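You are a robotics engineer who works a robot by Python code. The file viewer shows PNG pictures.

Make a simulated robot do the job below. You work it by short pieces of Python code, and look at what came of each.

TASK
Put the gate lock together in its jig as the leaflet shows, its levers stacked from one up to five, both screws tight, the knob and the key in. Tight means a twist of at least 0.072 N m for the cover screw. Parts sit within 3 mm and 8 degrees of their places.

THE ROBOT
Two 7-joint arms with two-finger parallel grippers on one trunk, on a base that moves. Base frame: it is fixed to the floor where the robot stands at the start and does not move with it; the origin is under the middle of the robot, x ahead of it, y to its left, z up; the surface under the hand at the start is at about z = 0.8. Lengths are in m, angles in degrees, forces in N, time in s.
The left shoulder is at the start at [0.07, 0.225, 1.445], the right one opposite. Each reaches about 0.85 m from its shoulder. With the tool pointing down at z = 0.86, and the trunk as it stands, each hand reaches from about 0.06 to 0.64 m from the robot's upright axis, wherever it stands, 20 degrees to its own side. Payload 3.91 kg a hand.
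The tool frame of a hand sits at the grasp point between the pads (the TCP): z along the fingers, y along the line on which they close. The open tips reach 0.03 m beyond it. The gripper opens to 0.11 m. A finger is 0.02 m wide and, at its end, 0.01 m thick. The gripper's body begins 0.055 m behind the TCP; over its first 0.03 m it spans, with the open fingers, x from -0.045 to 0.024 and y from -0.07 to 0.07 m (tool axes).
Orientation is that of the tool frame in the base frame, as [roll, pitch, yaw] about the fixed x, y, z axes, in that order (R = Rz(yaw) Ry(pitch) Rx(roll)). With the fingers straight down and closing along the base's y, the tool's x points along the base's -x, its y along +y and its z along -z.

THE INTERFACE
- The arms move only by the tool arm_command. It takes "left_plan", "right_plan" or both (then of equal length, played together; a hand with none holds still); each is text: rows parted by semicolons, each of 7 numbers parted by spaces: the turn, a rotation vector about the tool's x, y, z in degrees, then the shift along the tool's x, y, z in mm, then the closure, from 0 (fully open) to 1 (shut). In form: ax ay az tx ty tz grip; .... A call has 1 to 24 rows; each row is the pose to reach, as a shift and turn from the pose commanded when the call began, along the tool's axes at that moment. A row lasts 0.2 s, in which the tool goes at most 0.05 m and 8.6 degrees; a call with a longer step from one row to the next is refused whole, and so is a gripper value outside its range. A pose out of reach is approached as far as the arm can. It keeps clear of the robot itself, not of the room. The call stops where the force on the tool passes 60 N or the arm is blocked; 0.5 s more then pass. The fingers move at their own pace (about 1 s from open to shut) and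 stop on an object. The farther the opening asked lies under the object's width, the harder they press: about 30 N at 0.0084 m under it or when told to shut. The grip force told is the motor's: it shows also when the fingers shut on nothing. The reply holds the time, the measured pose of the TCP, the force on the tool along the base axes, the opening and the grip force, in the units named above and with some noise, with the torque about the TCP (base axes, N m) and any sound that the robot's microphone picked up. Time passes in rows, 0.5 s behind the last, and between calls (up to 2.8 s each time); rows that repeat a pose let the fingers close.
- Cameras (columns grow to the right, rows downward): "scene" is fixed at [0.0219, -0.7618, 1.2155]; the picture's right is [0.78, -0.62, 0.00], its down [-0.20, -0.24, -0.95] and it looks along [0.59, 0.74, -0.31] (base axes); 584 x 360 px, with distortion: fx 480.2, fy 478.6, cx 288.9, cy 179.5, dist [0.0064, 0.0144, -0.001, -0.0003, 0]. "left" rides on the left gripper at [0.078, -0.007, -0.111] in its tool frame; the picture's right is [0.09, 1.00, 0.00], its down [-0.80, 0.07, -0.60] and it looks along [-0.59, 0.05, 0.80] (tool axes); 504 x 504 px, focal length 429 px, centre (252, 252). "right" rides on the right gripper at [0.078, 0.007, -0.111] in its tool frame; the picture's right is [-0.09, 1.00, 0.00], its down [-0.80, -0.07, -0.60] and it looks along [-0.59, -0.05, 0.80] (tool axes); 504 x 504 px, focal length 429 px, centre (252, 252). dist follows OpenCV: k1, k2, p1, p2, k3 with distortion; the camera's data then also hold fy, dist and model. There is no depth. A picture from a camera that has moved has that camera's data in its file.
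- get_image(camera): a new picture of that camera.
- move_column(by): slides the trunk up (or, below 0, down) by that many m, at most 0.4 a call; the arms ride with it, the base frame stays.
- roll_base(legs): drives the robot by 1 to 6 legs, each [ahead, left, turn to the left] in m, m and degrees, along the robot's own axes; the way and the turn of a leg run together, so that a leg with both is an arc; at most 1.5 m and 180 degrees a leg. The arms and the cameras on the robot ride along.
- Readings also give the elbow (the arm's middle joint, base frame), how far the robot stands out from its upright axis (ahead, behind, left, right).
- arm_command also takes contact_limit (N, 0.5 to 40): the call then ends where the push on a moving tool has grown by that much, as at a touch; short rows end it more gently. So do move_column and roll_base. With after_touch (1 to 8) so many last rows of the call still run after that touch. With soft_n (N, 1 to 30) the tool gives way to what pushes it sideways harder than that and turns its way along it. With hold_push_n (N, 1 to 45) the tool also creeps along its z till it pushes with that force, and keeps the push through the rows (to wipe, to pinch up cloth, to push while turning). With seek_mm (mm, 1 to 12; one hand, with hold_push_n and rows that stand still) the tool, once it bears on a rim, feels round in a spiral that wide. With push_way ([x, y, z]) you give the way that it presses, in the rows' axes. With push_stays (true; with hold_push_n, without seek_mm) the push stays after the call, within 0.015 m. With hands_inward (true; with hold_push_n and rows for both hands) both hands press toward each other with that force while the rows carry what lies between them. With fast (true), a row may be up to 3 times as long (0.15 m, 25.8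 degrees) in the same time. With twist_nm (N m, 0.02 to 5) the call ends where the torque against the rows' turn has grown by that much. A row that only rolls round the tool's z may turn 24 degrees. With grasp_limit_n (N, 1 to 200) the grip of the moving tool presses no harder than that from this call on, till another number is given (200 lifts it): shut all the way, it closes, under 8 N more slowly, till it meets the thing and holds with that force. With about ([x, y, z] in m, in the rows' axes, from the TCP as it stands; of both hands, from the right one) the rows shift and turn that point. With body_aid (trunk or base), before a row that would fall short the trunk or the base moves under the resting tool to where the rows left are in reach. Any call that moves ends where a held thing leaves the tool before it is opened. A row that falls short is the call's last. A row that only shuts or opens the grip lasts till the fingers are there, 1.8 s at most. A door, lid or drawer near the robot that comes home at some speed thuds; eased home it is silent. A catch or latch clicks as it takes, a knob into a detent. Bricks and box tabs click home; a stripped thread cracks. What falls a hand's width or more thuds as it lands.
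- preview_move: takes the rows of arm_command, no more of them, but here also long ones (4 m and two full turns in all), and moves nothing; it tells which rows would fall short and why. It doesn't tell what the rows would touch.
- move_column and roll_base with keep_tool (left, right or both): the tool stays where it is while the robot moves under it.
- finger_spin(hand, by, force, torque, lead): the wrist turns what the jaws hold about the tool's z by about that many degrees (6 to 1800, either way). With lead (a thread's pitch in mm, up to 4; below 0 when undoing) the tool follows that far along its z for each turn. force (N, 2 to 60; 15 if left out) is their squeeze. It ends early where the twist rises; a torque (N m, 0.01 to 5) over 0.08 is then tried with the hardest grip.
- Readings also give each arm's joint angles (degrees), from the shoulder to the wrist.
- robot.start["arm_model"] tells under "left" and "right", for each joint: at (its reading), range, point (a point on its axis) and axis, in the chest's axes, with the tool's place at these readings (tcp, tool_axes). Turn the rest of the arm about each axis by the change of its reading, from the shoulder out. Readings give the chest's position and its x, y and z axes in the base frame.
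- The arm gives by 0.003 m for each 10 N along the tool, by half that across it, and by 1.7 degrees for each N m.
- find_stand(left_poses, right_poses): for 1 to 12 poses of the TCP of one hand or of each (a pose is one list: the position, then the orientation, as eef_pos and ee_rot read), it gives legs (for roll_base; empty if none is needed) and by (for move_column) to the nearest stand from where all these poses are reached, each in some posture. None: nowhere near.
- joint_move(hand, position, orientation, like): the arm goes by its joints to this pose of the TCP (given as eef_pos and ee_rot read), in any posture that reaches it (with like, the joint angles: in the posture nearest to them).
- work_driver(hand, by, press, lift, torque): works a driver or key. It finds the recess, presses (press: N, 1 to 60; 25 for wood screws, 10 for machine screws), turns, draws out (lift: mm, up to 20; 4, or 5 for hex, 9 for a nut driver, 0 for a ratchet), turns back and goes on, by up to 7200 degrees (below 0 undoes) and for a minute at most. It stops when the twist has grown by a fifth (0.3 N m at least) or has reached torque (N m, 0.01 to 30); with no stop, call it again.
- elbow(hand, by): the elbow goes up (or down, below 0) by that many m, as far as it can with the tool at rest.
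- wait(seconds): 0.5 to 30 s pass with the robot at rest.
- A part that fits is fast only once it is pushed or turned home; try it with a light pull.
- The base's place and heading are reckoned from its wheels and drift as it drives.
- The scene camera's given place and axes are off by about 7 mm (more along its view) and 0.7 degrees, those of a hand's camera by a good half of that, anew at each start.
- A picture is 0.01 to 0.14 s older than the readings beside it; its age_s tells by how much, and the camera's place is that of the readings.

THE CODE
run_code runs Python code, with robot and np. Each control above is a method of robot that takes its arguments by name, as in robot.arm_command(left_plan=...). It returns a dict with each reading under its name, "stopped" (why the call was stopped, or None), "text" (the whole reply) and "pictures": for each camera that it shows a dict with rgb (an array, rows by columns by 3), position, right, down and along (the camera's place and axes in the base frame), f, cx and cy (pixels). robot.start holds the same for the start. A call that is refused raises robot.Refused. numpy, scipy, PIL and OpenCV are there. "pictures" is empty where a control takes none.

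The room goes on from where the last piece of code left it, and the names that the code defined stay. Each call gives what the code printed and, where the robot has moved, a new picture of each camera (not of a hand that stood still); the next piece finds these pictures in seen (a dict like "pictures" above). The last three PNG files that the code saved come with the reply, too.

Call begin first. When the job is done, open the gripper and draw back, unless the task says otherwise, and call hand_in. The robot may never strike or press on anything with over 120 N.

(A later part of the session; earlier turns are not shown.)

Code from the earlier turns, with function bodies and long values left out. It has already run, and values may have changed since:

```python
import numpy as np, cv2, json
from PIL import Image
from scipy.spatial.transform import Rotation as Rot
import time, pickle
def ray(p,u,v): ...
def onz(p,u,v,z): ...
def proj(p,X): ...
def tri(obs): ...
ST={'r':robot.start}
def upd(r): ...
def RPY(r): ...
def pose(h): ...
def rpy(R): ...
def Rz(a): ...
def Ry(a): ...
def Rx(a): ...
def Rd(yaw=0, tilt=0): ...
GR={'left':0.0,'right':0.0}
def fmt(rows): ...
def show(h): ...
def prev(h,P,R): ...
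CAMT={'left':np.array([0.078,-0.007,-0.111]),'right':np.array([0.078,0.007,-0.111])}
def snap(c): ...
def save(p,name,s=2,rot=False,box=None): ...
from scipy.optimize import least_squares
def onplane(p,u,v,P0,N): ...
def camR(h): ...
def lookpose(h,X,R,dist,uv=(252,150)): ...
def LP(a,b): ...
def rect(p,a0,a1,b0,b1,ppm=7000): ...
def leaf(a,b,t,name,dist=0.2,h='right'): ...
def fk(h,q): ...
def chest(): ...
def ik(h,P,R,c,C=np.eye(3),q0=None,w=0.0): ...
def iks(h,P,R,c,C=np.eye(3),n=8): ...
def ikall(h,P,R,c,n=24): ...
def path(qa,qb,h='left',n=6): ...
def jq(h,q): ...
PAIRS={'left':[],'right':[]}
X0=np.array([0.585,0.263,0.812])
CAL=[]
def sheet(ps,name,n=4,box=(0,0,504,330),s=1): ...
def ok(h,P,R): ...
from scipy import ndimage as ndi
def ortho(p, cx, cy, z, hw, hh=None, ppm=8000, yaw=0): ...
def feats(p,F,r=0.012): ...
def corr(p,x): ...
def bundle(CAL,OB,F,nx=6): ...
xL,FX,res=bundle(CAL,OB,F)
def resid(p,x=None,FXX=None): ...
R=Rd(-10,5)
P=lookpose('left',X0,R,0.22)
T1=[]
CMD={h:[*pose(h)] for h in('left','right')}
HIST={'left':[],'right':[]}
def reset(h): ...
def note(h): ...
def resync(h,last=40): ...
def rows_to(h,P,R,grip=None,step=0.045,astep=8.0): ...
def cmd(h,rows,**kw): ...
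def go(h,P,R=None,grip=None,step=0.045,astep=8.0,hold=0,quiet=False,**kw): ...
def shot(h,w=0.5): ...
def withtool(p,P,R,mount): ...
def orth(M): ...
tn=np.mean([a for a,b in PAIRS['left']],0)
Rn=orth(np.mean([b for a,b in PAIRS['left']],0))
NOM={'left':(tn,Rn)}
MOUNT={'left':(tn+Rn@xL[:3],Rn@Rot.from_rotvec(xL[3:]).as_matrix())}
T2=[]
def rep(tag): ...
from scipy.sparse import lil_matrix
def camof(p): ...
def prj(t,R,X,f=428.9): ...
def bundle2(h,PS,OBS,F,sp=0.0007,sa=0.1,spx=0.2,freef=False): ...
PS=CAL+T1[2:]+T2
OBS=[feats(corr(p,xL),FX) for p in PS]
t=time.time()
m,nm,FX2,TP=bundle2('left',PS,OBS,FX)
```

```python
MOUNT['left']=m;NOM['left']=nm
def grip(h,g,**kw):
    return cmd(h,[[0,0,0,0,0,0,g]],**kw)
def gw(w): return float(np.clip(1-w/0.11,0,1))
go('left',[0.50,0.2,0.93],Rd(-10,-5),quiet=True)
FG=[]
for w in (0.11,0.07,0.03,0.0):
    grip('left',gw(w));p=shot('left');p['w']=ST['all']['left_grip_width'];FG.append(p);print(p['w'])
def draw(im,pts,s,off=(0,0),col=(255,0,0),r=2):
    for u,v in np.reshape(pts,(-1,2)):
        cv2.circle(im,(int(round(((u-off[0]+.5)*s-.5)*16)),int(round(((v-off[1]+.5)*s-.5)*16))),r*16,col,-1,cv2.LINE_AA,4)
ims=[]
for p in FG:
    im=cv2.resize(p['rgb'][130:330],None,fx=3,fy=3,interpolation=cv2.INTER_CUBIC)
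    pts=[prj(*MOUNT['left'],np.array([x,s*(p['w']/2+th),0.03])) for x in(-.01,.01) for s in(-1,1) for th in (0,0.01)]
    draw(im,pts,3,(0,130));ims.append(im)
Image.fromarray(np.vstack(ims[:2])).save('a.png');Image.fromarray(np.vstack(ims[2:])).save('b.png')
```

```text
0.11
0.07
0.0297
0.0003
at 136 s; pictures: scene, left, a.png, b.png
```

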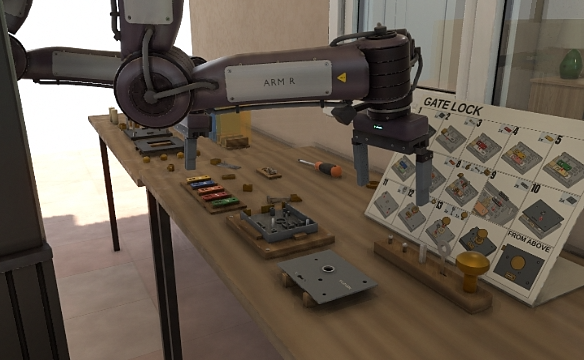

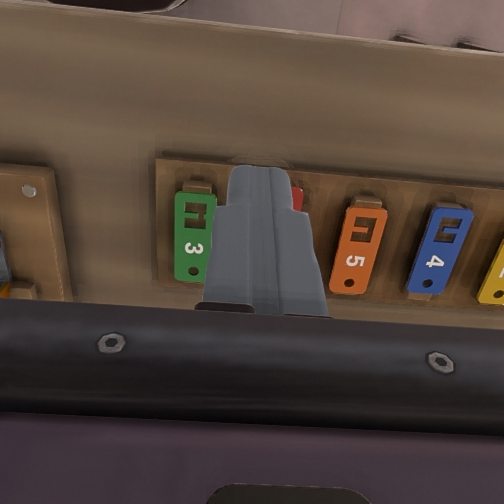

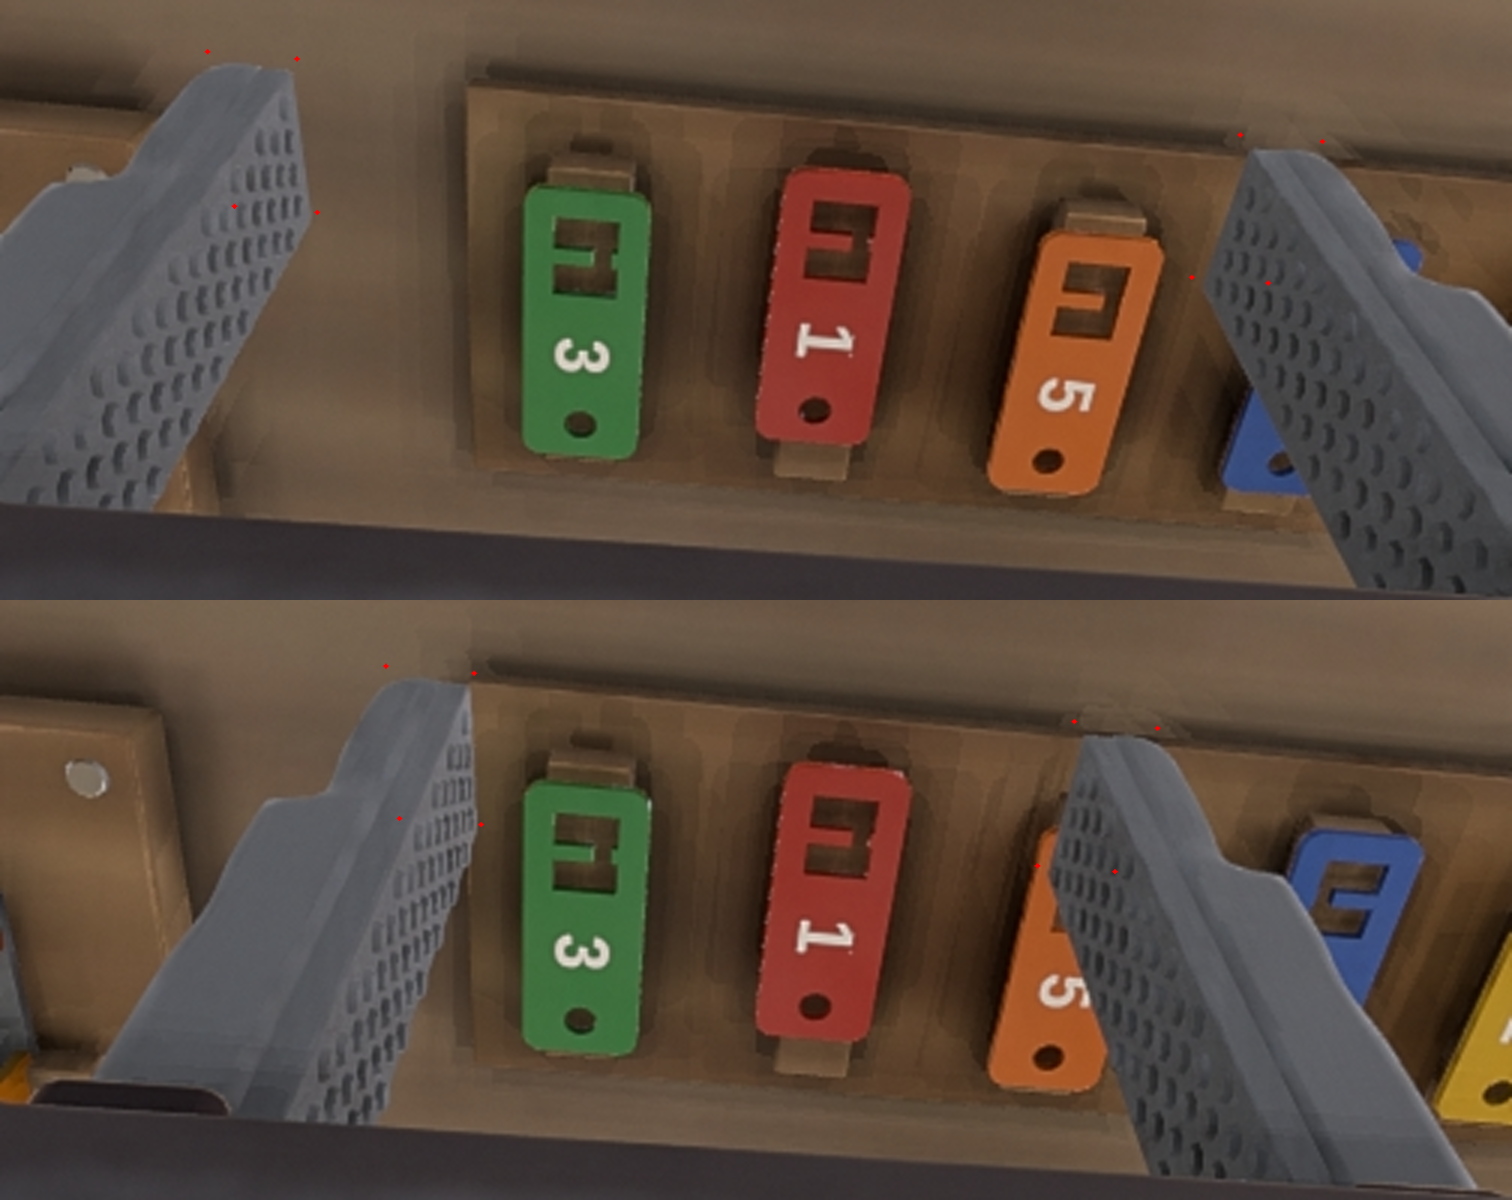

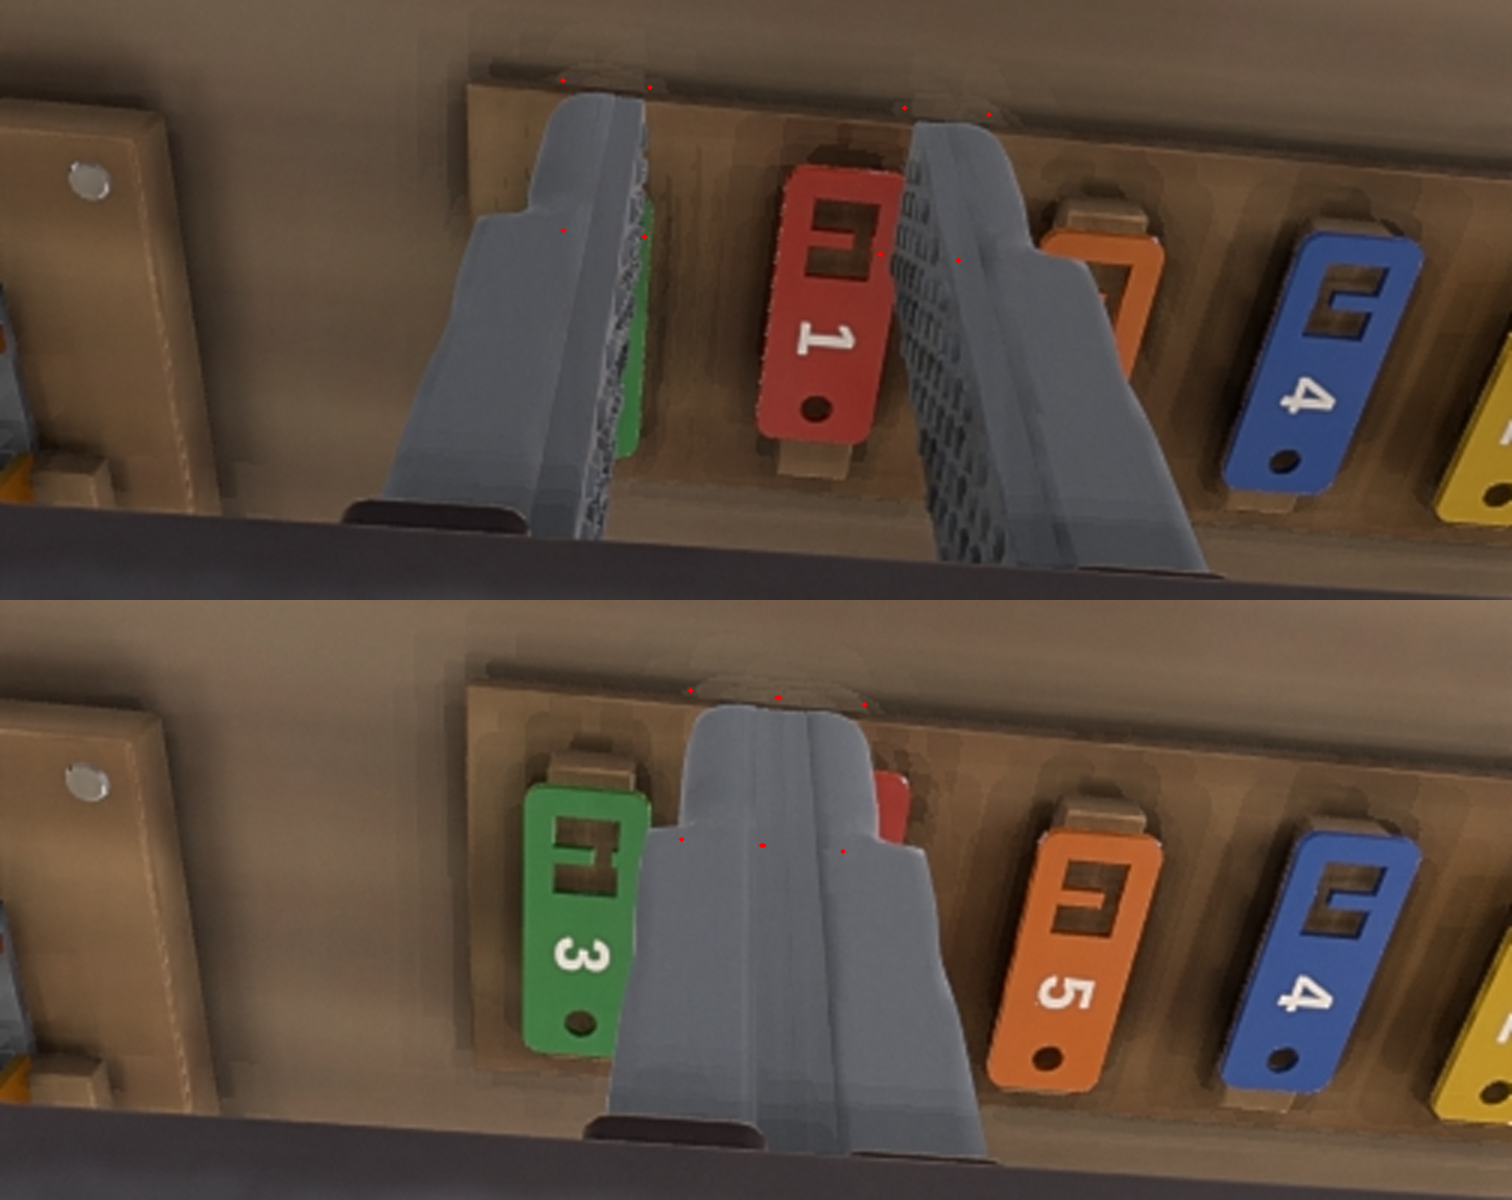

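```python
MOUNT['left']=(np.array([0.0734,-0.00865,-0.1075]),MOUNT['left'][1])
def fused(p):
    # best tool pose from the two noisy readings
    h=p['h'];tn,Rn=NOM[h];t,Rc=camof(p)
    R2=Rc@Rn.T;R=orth(0.35*p['tR']+0.65*R2);P2=t-R@tn
    return (p['tp']+P2)/2,R
def cam(p,PR=None):
    P,R=fused(p) if PR is None else PR
    q=withtool(p,P,R,MOUNT[p['h']]);q['P']=P;q['R']=R;return q
grip('left',0)
XJ=np.array([0.575,-0.02,0.83])
JV=[]
def view(h,X,yaw,t,d,uv=(252,130),zmin=0.88,w=0.5):
    R=Rd(yaw,t);P=lookpose(h,X,R,d,uv)
    assert P[2]>zmin,P
    if not ok(h,P,R):return None
    go(h,P,R,hold=1,quiet=True);p=shot(h,w);return p
go('right',[0.55,-0.38,0.98],Rd(0,8),quiet=True)
for yaw,t,d in [(-10,0,0.23),(-10,-12,0.21),(-55,-5,0.22),(-100,-5,0.22),(-145,-5,0.22)]:
    p=view('left',XJ,yaw,t,d)
    if p: JV.append(p);print(yaw,t,p['tp'],p['q'])
sheet(JV,'a.png',2,s=1.5)
save(JV[0],'b.png',3,True,(0,0,504,330))
```

```text
-10 0 [ 0.5718 -0.0172  0.9342] [1.3, -1.1, -40.5, 88.2, 11.0, -89.7, 19.9]
STOPPED: stopped in row 2 (left hand): the arm was blocked (arm near the robot's body); the commanded pose is now the measured one
  >> stopped in row 2 (left hand): the arm was blocked (arm near the robot's body); the commanded pose is now the measured one
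-10 -12 [ 0.572  -0.017   0.9344] [1.4, -1.1, -40.6, 88.1, 11.5, -89.8, 19.6]
-55 -5 [ 0.5806 -0.0282  0.924 ] [6.6, -3.8, -38.5, 80.1, -9.6, -92.2, -6.8]
-100 -5 [ 0.5747 -0.0304  0.9236] [8.3, -1.4, -40.1, 80.6, -29.5, -90.4, -30.5]
-145 -5 [ 0.5684 -0.0264  0.9241] [10.6, 2.0, -41.4, 81.8, -50.7, -85.4, -53.6]
at 153 s; pictures: scene, right, left, a.png, b.png
```

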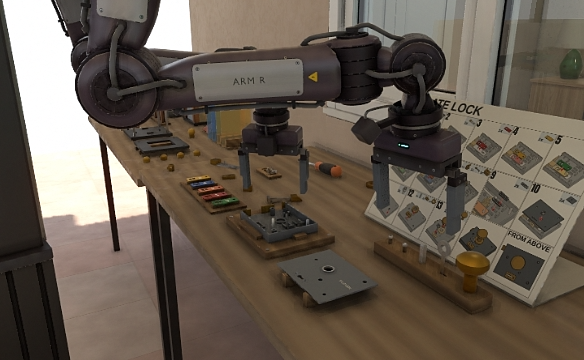

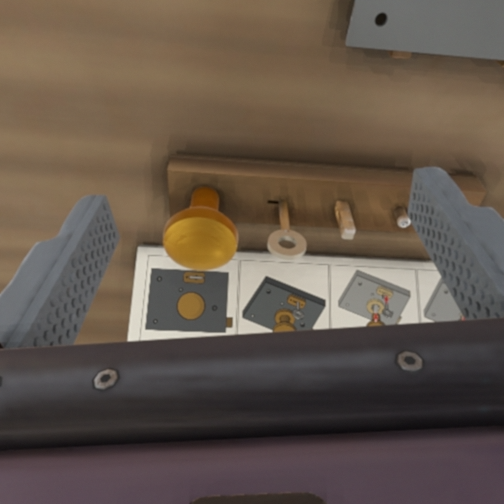

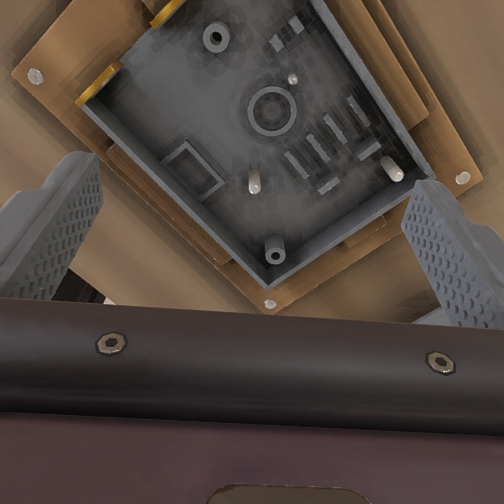

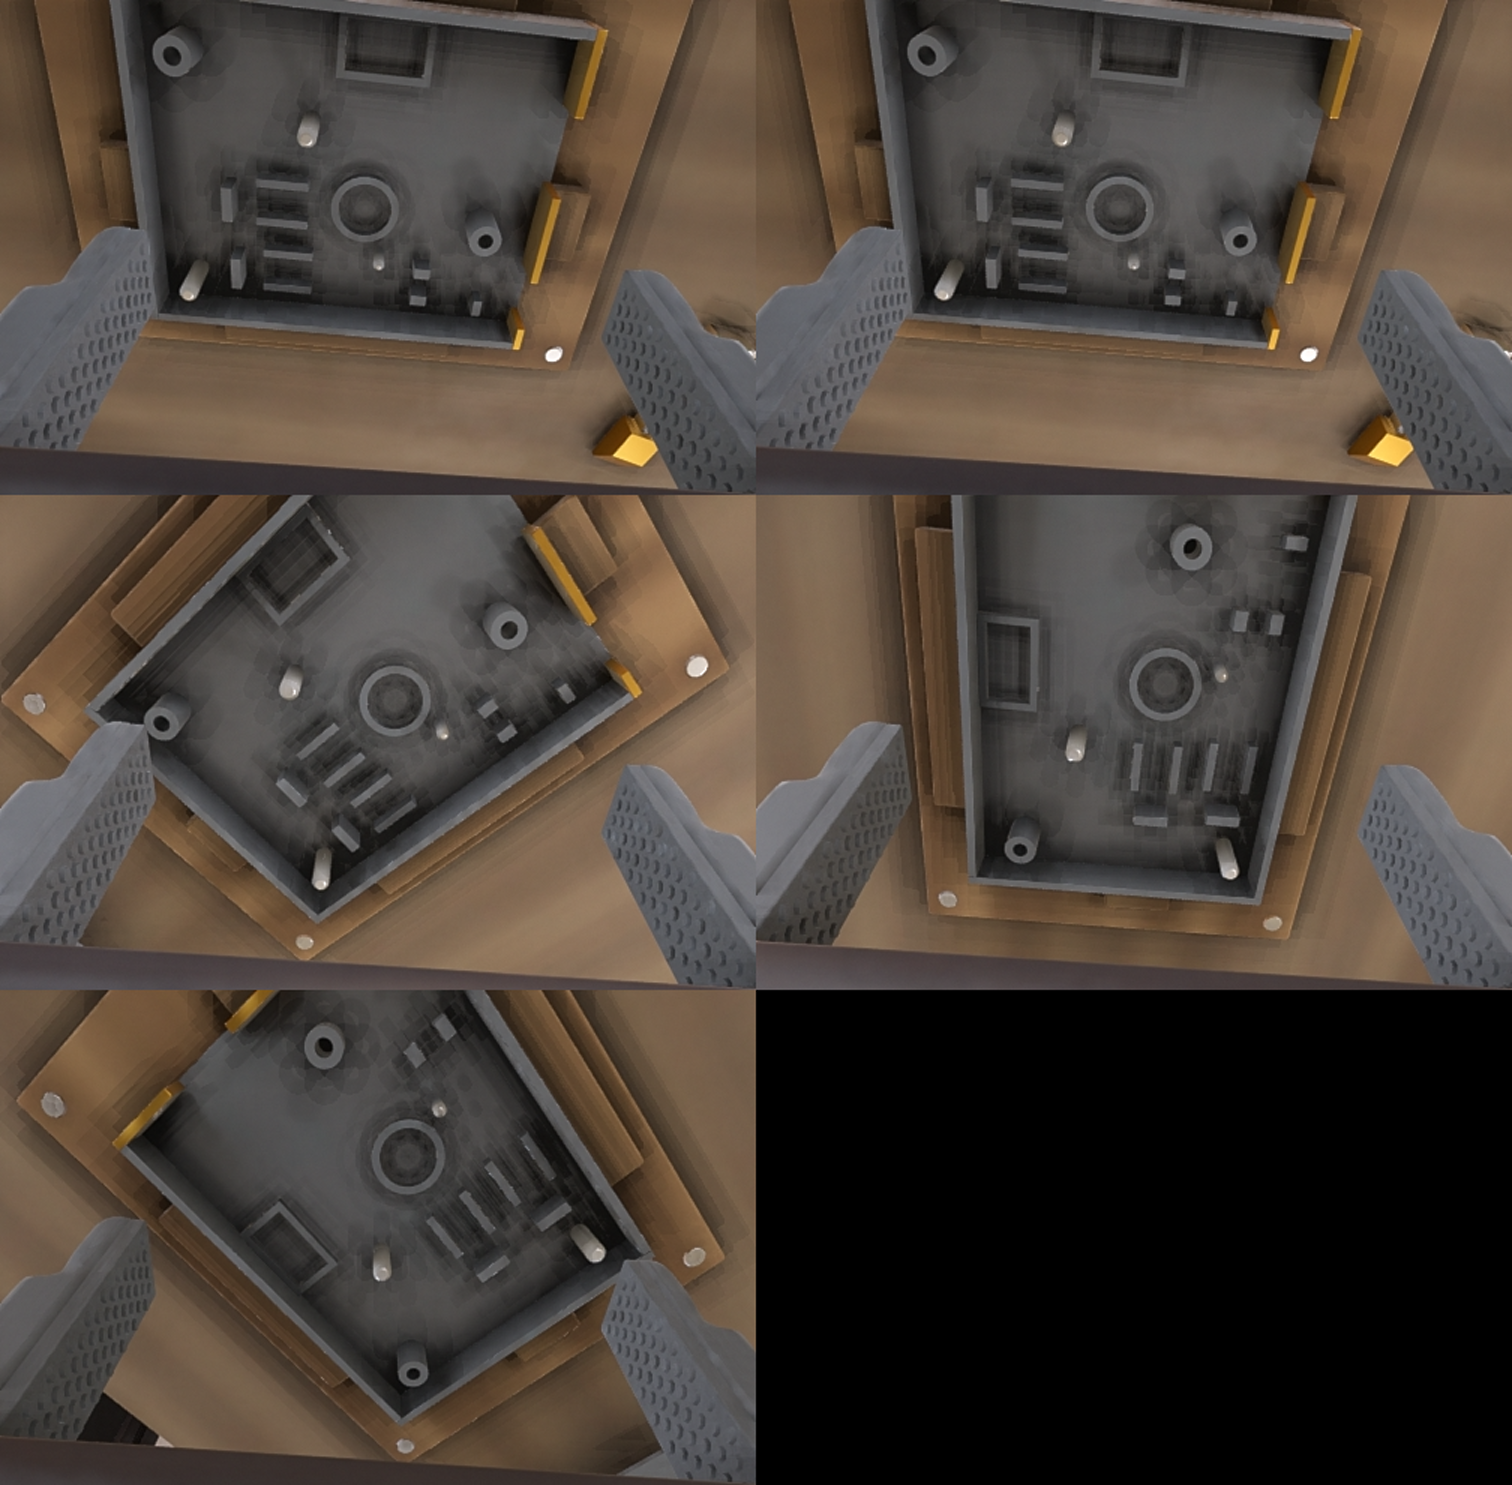

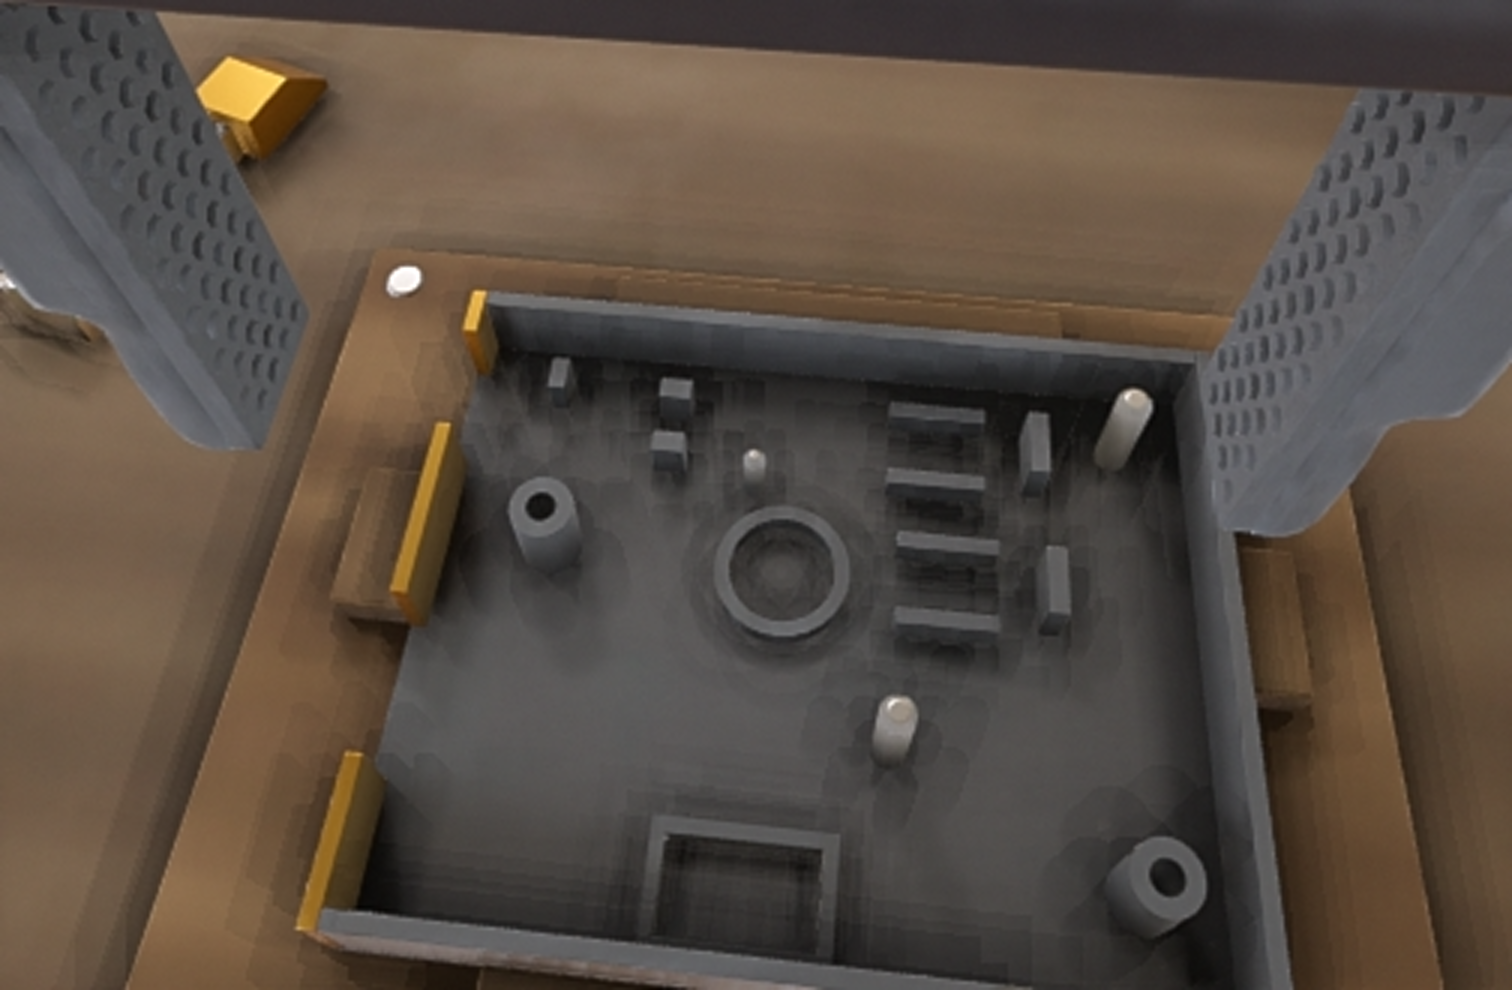

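```python
def segd(X,a,b):
    t=np.clip((X-a)@(b-a)/((b-a)@(b-a)),0,1);return np.linalg.norm(X-a-t*(b-a))
def clear(h,q):
    P,R,pts,ax=fk(h,q);Cm=P+R@CAMT[h]
    return segd(Cm,pts[3],pts[4])
for h,q,tag in [('left',[1.3,-1.1,-40.5,88.2,11,-89.7,19.9],'blocked'),('right',[39.1,2,36.8,75.4,-73.6,-105,47.5],'blocked'),('right',[27.6,-8.7,-1.1,76.2,-27.3,-105.9,31.4],'start'),('right',[17.9,-2.4,8.8,112.1,-30.3,-100.7,29.5],'short'),('left',[4.9,4.9,-7.8,77.9,47.5,-100.4,-41.1],'near')]+[('left',p['q'],'ok') for p in CAL+JV[2:]]:
    print(tag,q,round(clear(h,q),4))
print(fk('left',[0,0,0,90,0,0,0])[2],fk('left',[0,0,0,90,0,0,0])[3],fk('left',[0,0,0,90,0,0,0])[:2])
```

```text
blocked [1.3, -1.1, -40.5, 88.2, 11, -89.7, 19.9] 0.0861
blocked [39.1, 2, 36.8, 75.4, -73.6, -105, 47.5] 0.0726
start [27.6, -8.7, -1.1, 76.2, -27.3, -105.9, 31.4] 0.0716
short [17.9, -2.4, 8.8, 112.1, -30.3, -100.7, 29.5] 0.0767
near [4.9, 4.9, -7.8, 77.9, 47.5, -100.4, -41.1] 0.0749
ok [-13.5, -1.6, 2.1, 100.7, 22.3, -86.9, -24.8] 0.0871
ok [4.9, 4.9, -7.8, 77.9, 47.5, -100.4, -41.1] 0.0749
ok [-10.0, -2.2, 3.8, 95.6, 22.5, -85.2, -76.6] 0.1236
ok [-9.7, 13.5, -14.3, 95.6, 11.2, -86.0, -84.5] 0.1291
ok [-3.2, -7.6, 21.4, 93.4, -17.1, -93.7, -124.7] 0.1518
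ok [-8.5, 0.7, 11.5, 93.3, -28.2, -84.5, -133.4] 0.1625
ok [-7.0, -10.8, 21.6, 108.0, 12.1, -100.0, -114.6] 0.1408
ok [1.6, -2.5, -0.8, 81.1, 48.5, -85.8, -57.2] 0.1064
ok [-17.4, -6.6, 12.6, 100.9, -5.1, -73.3, -19.1] 0.1024
ok [-19.6, -4.0, 0.3, 101.9, 23.6, -71.2, -0.4] 0.1036
ok [-8.6, -4.2, 0.5, 93.2, 42.3, -80.3, 16.9] 0.0962
ok [-4.7, -7.2, 1.6, 90.5, 56.3, -81.5, 31.7] 0.1022
ok [-0.5, -9.7, 3.5, 87.0, 68.5, -79.6, 58.4] 0.1224
ok [6.6, -3.8, -38.5, 80.1, -9.6, -92.2, -6.8] 0.0762
ok [8.3, -1.4, -40.1, 80.6, -29.5, -90.4, -30.5] 0.0855
ok [10.6, 2.0, -41.4, 81.8, -50.7, -85.4, -53.6] 0.1058
[[ 0.067   0.1543 -0.0003]
 [ 0.067   0.2243 -0.0003]
 [ 0.0671  0.2244 -0.0903]
 [ 0.0876  0.2245 -0.3002]
 [ 0.3726  0.2245 -0.3197]
 [ 0.4476  0.2245 -0.3195]
 [ 0.5026  0.2245 -0.3193]] [[ 0.     -1.     -0.0005]
 [ 1.     -0.      0.002 ]
 [-0.0019 -0.0004  1.    ]
 [-0.     -1.     -0.0004]
 [-0.002  -0.0004  1.    ]
 [-0.     -1.     -0.0004]
 [-1.     -0.     -0.0021]] (array([ 0.6376,  0.2245, -0.319 ]), array([[ 0.0021, -0.    ,  1.    ],
       [ 0.0005,  1.    ,  0.    ],
       [-1.    ,  0.0005,  0.0021]]))
at 153 s; pictures: none, as the robot has not moved
```

```python
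JV.pop(1)
for yaw,t,d,X in [(-100,0,0.24,XJ+[0,0.04,0]),(-45,5,0.29,XJ),(-10,8,0.23,XJ+[-0.03,0,0]),(35,8,0.22,XJ),(80,3,0.22,XJ),(80,3,0.22,XJ+[0,-0.04,0])]:
    p=view('left',X,yaw,t,d)
    if p: JV.append(p);print(yaw,t,p['tp'],p['q'])
sheet(JV[4:],'a.png',2,s=1.5)
```

```text
-100 0 [0.5778 0.0253 0.9446] [-0.5, -0.9, -24.7, 91.6, -38.3, -91.7, -36.9]
-45 5 [0.5481 0.0038 0.9871] [-7.3, 2.5, -33.3, 105.9, -13.2, -93.5, 1.6]
-10 8 [ 0.5288 -0.0167  0.932 ] [-2.4, 9.7, -50.6, 98.2, 7.9, -83.0, 33.5]
35 8 [ 0.567  -0.0264  0.9239] [6.0, 2.4, -55.5, 85.5, 30.2, -86.3, 60.1]
80 3 [ 0.5755 -0.0247  0.9231] [5.9, -5.2, -49.0, 79.4, 48.4, -88.2, 81.0]
80 3 [ 0.5712 -0.0663  0.9245] [7.8, -7.6, -51.1, 76.0, 33.6, -88.2, 97.9]
at 166 s; pictures: scene, left, a.png
```

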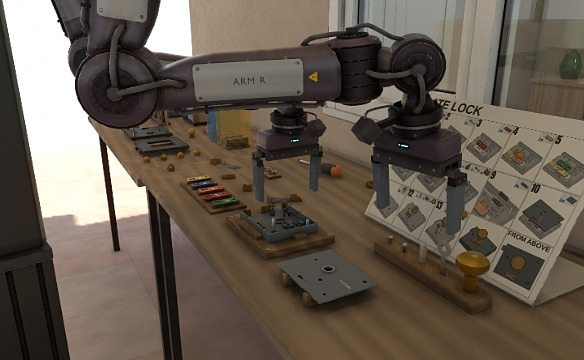

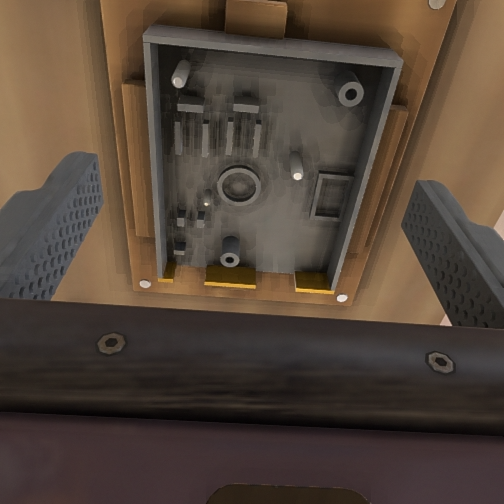

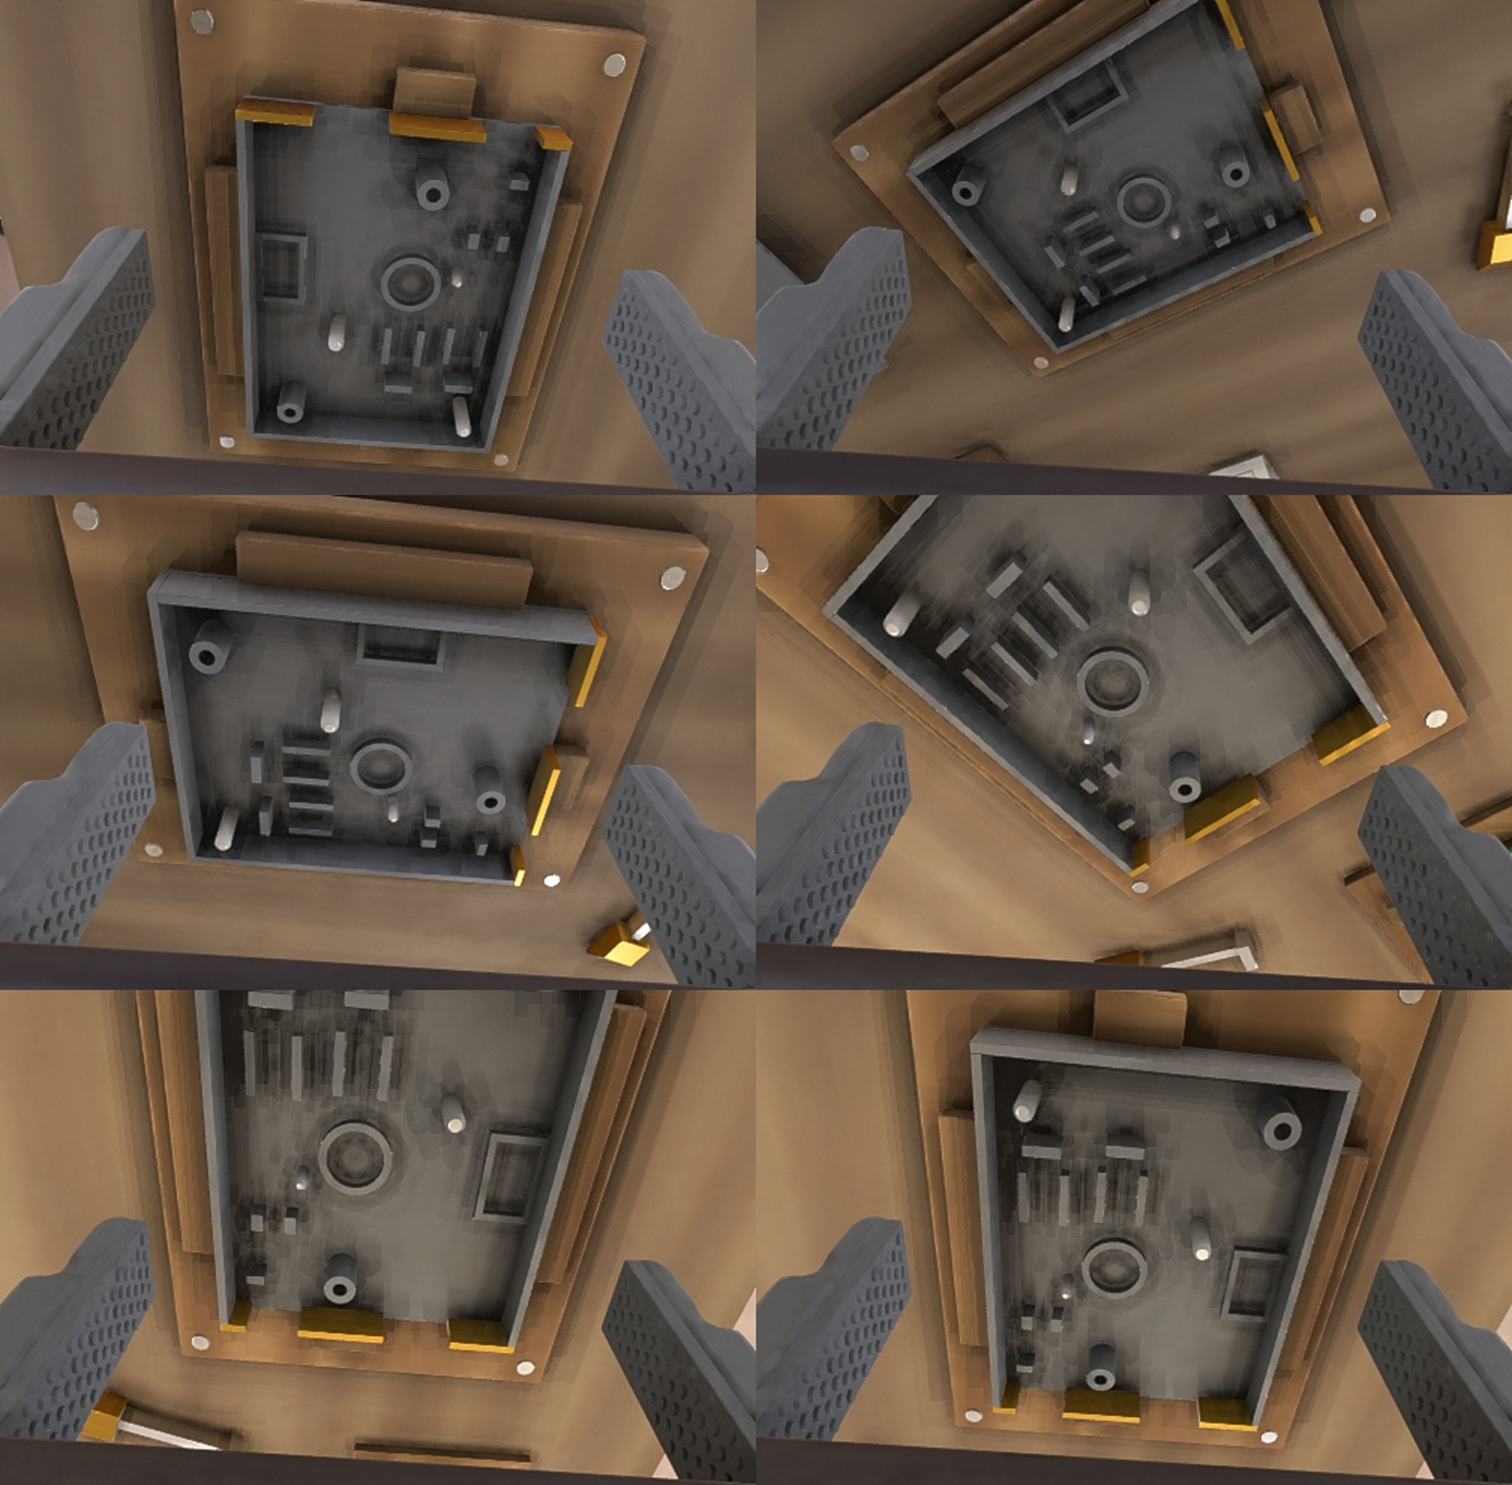

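```python
JC=[cam(p) for p in JV]
def sh(i,u,v): # from the last sheet
    j=i-4;return (JC[i],(u-756*(j%2))/1.5,(v-495*(j//2))/1.5)
man={'bA':[(4,431,193),(6,490,801),(9,1101,1380),(5,1236,174)],
'bB':[(4,290,411),(6,207,656),(9,1282,1131),(5,966,192)],
'ring':[(4,411,284),(6,381,768),(9,1114,1268),(5,1144,202)],
'pin':[(4,337,346),(6,330,727),(9,1202,1253),(8,456,1125)],
'pin2':[(4,463,431),(6,223,845),(9,1023,1114),(7,892,629)],
'pin3':[(4,457,283),(6,393,818),(9,1066,1296),(7,1088,740)],
'sFL':[(4,202,21),(6,672,577),(9,1269,1437),(7,1436,718)],
'sBL':[(4,614,65),(6,552,881),(9,973,1416),(7,1140,888)],
'sFR':[(4,226,441),(6,86,516),(5,859,152)],
'sBR':[(4,501,459),(6,153,849),(5,1041,363)]}
FJ={}
for k,l in man.items():
    FJ[k],er=tri([sh(*a) for a in l]);print(k,FJ[k],np.abs(er).max())
def fingermask(h,w):
    # pixels hidden by the fingers and the gripper's body
    m=np.zeros((504,504),np.uint8)
    for s in(-1,1):
        for z0,z1,th in((0.031,0.008,0.0115),(0.012,-0.06,0.019)):
            pts=np.array([[x,s*(w/2+y),z] for x in(-.0115,.0115) for y in(-0.001,th) for z in(z0,z1)])
            cv2.fillConvexPoly(m,cv2.convexHull(np.round(prj(*MOUNT[h],pts)).astype(np.int32)),1)
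    edge=np.array([[0,295],[504,322],[504,504],[0,504]]) if h=='left' else np.array([[0,343],[504,314],[504,504],[0,504]])
    cv2.fillConvexPoly(m,edge.astype(np.int32),1)
    return m>0
def blob(p,X0,kind,r=0.007,amin=8,amax=70,mask=None):
    im,X,uv=ortho(p,X0[0],X0[1],X0[2],r,ppm=8000);f=im.astype(float)
    if kind=='bright':
        g=f.min(2);m=g>0.5*(np.percentile(g,92)+np.percentile(g,25))
    else:
        g=cv2.GaussianBlur(f.mean(2),(0,0),1);m=g<0.5*(np.percentile(g,4)+np.percentile(g,85))
    m=ndi.binary_fill_holes(m) if kind=='bright' else m
    lab,n=ndi.label(m);best=None
    for i in range(1,n+1):
        mm=lab==i;a=mm.sum()/64
        if mm[0].any() or mm[-1].any() or mm[:,0].any() or mm[:,-1].any() or not(amin<a<amax):continue
        u=uv[mm]
        if u.min()<2 or u.max()>501:continue
        if mask is not None and mask[u[:,1].astype(int),u[:,0].astype(int)].any():continue
        Xc=X[mm].mean(0);d=np.linalg.norm(Xc-X0);sv=np.linalg.svd(X[mm][:,:2]-Xc[:2],compute_uv=False)
        if sv[0]/sv[1]>1.3:continue
        if best is None or d<best[0]: best=(d,Xc,a)
    if best: return proj(p,best[1]),best[2]
def jfeats(q,F,w=0.11,keys=None):
    mk=fingermask(q['h'],w);o={}
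    for k in (keys or F):
        if k[0]=='b': b=blob(q,F[k],'dark',0.005,8,30,mk)
        elif k[0]=='s': b=blob(q,F[k],'bright',0.008,25,60,mk)
        else: continue
        if b:o[k]=b
    return o
OJ=[jfeats(q,FJ) for q in JC]
for o,q in zip(OJ,JC): print({k:(round(v[1]),np.round(v[0]-proj(q,FJ[k]),1).tolist()) for k,v in o.items()})
```

```text
bA [0.5945 0.0167 0.8348] 1.4
bB [ 0.5294 -0.075   0.8344] 1.2
ring [ 0.5856 -0.0246  0.821 ] 1.0
pin [ 0.5546 -0.039   0.84  ] 1.0
pin2 [ 0.6045 -0.0879  0.8404] 2.2
pin3 [ 0.6033 -0.0203  0.8312] 1.6
sFL [0.524  0.0737 0.8165] 1.4
sBL [0.658  0.0494 0.8168] 1.4
sFR [ 0.4909 -0.1049  0.8175] 0.9
sBR [ 0.6251 -0.1303  0.8157] 0.8
{'bA': (20, [-1.8, 0.7]), 'bB': (21, [-2.4, 0.4]), 'sBL': (39, [-1.9, -1.2])}
{'bA': (20, [-0.8, 0.7]), 'sBL': (38, [-2.5, -0.5]), 'sFR': (42, [0.2, 1.3]), 'sBR': (46, [-0.5, 0.2])}
{'bA': (18, [-0.5, -0.3]), 'bB': (20, [-1.0, 0.2]), 'sFR': (46, [0.7, -0.9]), 'sBR': (45, [-0.9, -0.4])}
{'bA': (18, [1.4, 0.1]), 'bB': (20, [0.6, 0.8]), 'sFL': (42, [1.8, 1.3]), 'sFR': (46, [1.4, -1.0]), 'sBR': (47, [-0.1, 0.5])}
{'bA': (20, [0.1, -0.3]), 'bB': (19, [-0.8, 0.6]), 'sFL': (42, [-1.2, -0.1]), 'sBL': (40, [-0.9, -0.3]), 'sFR': (43, [0.2, -0.2]), 'sBR': (46, [0.0, -0.0])}
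{'bA': (19, [-1.5, 0.7]), 'bB': (19, [-1.8, 0.6]), 'sBL': (39, [-2.4, -0.4]), 'sFR': (44, [-1.0, 0.7]), 'sBR': (52, [-1.2, -0.3])}
{'bA': (19, [0.1, 0.5]), 'bB': (20, [-0.0, 0.8]), 'sFL': (40, [-0.6, -0.6]), 'sBL': (41, [-0.4, -1.1]), 'sFR': (46, [0.2, 0.4])}
{'bA': (19, [-1.0, 2.9]), 'sFL': (41, [-0.8, 1.5]), 'sBL': (40, [-0.5, 0.5])}
{'bA': (19, [-1.8, -0.4]), 'sFL': (41, [-0.2, -0.9]), 'sBL': (41, [-0.5, -1.2])}
{'bA': (19, [-1.9, 0.2]), 'bB': (21, [-1.2, 0.3]), 'sFL': (43, [-0.6, -0.4]), 'sBL': (42, [-0.3, -0.9])}
at 166 s; pictures: none, as the robot has not moved
```

```python
def bundle3(PS,OBS,F,sp=0.00045,sa=0.04,spx=0.2):
    ks=[k for k in F if sum(k in o for o in OBS)>=2];n=len(PS);PR=[fused(p) for p in PS]
    idx=[[ks.index(k) for k in o if k in ks] for o in OBS];uv=[np.array([o[k][0] for k in o if k in ks]).reshape(-1,2) for o in OBS]
    def f(v,parts=False):
        X=v[:3*len(ks)].reshape(-1,3);D=v[3*len(ks):].reshape(-1,6);r=[];E=[];RR=Rot.from_rotvec(D[:,3:]).as_matrix();out=[]
        for i,p in enumerate(PS):
            m=MOUNT[p['h']];P=PR[i][0]+D[i,:3];R=RR[i]@PR[i][1];e=(prj(P+R@m[0],R@m[1],X[idx[i]])-uv[i]).ravel()
            r+=[e/spx,D[i,:3]/sp,D[i,3:]/np.radians(sa)];E.append(e);out.append((P,R))
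        return (X,D,E,out) if parts else np.concatenate(r)
    s=least_squares(f,np.r_[np.concatenate([F[k] for k in ks]),np.zeros(6*n)],loss='soft_l1',f_scale=2,x_scale=1e-3,max_nfev=30)
    X,D,E,out=f(s.x,True);print('px',np.concatenate(E).std(),'pose corr',D[:,:3].std(0)*1000,np.degrees(D[:,3:].std(0)))
    return dict(zip(ks,X)),[cam(p,o) for p,o in zip(PS,out)]
FJ2,JC=bundle3(JV,OJ,FJ)
OJ=[jfeats(q,FJ2) for q in JC];FJ2,JC=bundle3(JV,OJ,FJ2);print(FJ2)
for a,b in(('sFR','sFL'),('sBR','sBL'),('sFL','sBL'),('sFR','sBR')):
    d=FJ2[b]-FJ2[a];print(np.linalg.norm(d),np.degrees(np.arctan2(d[1],d[0])))
CO=np.mean([FJ2[k] for k in('sFR','sFL','sBR','sBL')],0);print(CO)
CY=np.mean([np.degrees(np.arctan2(*(FJ2[b]-FJ2[a])[1::-1]))-o for a,b,o in(('sFR','sFL',90),('sBR','sBL',90),('sFL','sBL',0),('sFR','sBR',0))]);print(CY)
def fuse(qs,cx,cy,z,hw,hh,ppm,yaw,w=0.11):
    st=[]
    for q in qs:
        im,X,uv=ortho(q,cx,cy,z,hw,hh,ppm,yaw);im=im.astype(float)
        mk=fingermask(q['h'],q.get('w',w));ui=np.clip(uv,0,503).astype(int)
        bad=(uv.min(2)<1)|(uv.max(2)>502)|mk[ui[...,1],ui[...,0]]
        im*=100/im[~bad].mean();im[bad]=np.nan;st.append(im)
    import warnings
    with warnings.catch_warnings():
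        warnings.simplefilter('ignore');o=np.nan_to_num(np.nanmean(st,0))
    return np.clip(o*1.15,0,255).astype(np.uint8)
def gridlab(im,hw,hh,ppm,step=10,lines=False):
    im=im.copy()
    for a in np.arange(-200,201,step):
        u=int(round((hw-a/1000)*ppm));v=int(round((hh-a/1000)*ppm))
        if 0<=u<im.shape[1]:
            cv2.line(im,(u,0),(u,im.shape[0] if lines else 10),(255,255,0),1);cv2.putText(im,'%g'%a,(u+2,22),0,0.45,(255,255,0),1)
        if 0<=v<im.shape[0]:
            cv2.line(im,(0,v),(im.shape[1] if lines else 10,v),(255,255,0),1);cv2.putText(im,'%g'%a,(12,v-2),0,0.45,(255,255,0),1)
    return im
for z,nm_ in((FJ2['bA'][2],'a.png'),(0.8215,'b.png'),(0.8275,'c.png')):
    Image.fromarray(gridlab(fuse(JC,CO[0],CO[1],z,0.08,0.06,10000,CY),0.08,0.06,10000)).save(nm_)
```

```text
px 0.08308950938108345 pose corr [0.4649 0.4603 0.3399] [0.0072 0.0082 0.0202]
px 0.08165880430457724 pose corr [0.4626 0.4588 0.3447] [0.0072 0.0083 0.0206]
{'bA': array([0.5948, 0.0165, 0.835 ]), 'bB': array([ 0.5295, -0.0753,  0.8352]), 'sFL': array([0.5238, 0.0731, 0.8165]), 'sBL': array([0.6577, 0.0489, 0.8163]), 'sFR': array([ 0.4914, -0.1057,  0.8165]), 'sBR': array([ 0.6251, -0.1305,  0.8158])}
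0.18171473216555234 79.72015945958577
0.18230094256176657 79.72705374597977
0.13601686757589077 -10.228965246100485
0.13604155546146407 -10.475539068960837
[ 0.5745 -0.0286  0.8163]
-10.314322777373944
at 166 s; pictures: a.png, b.png, c.png
```

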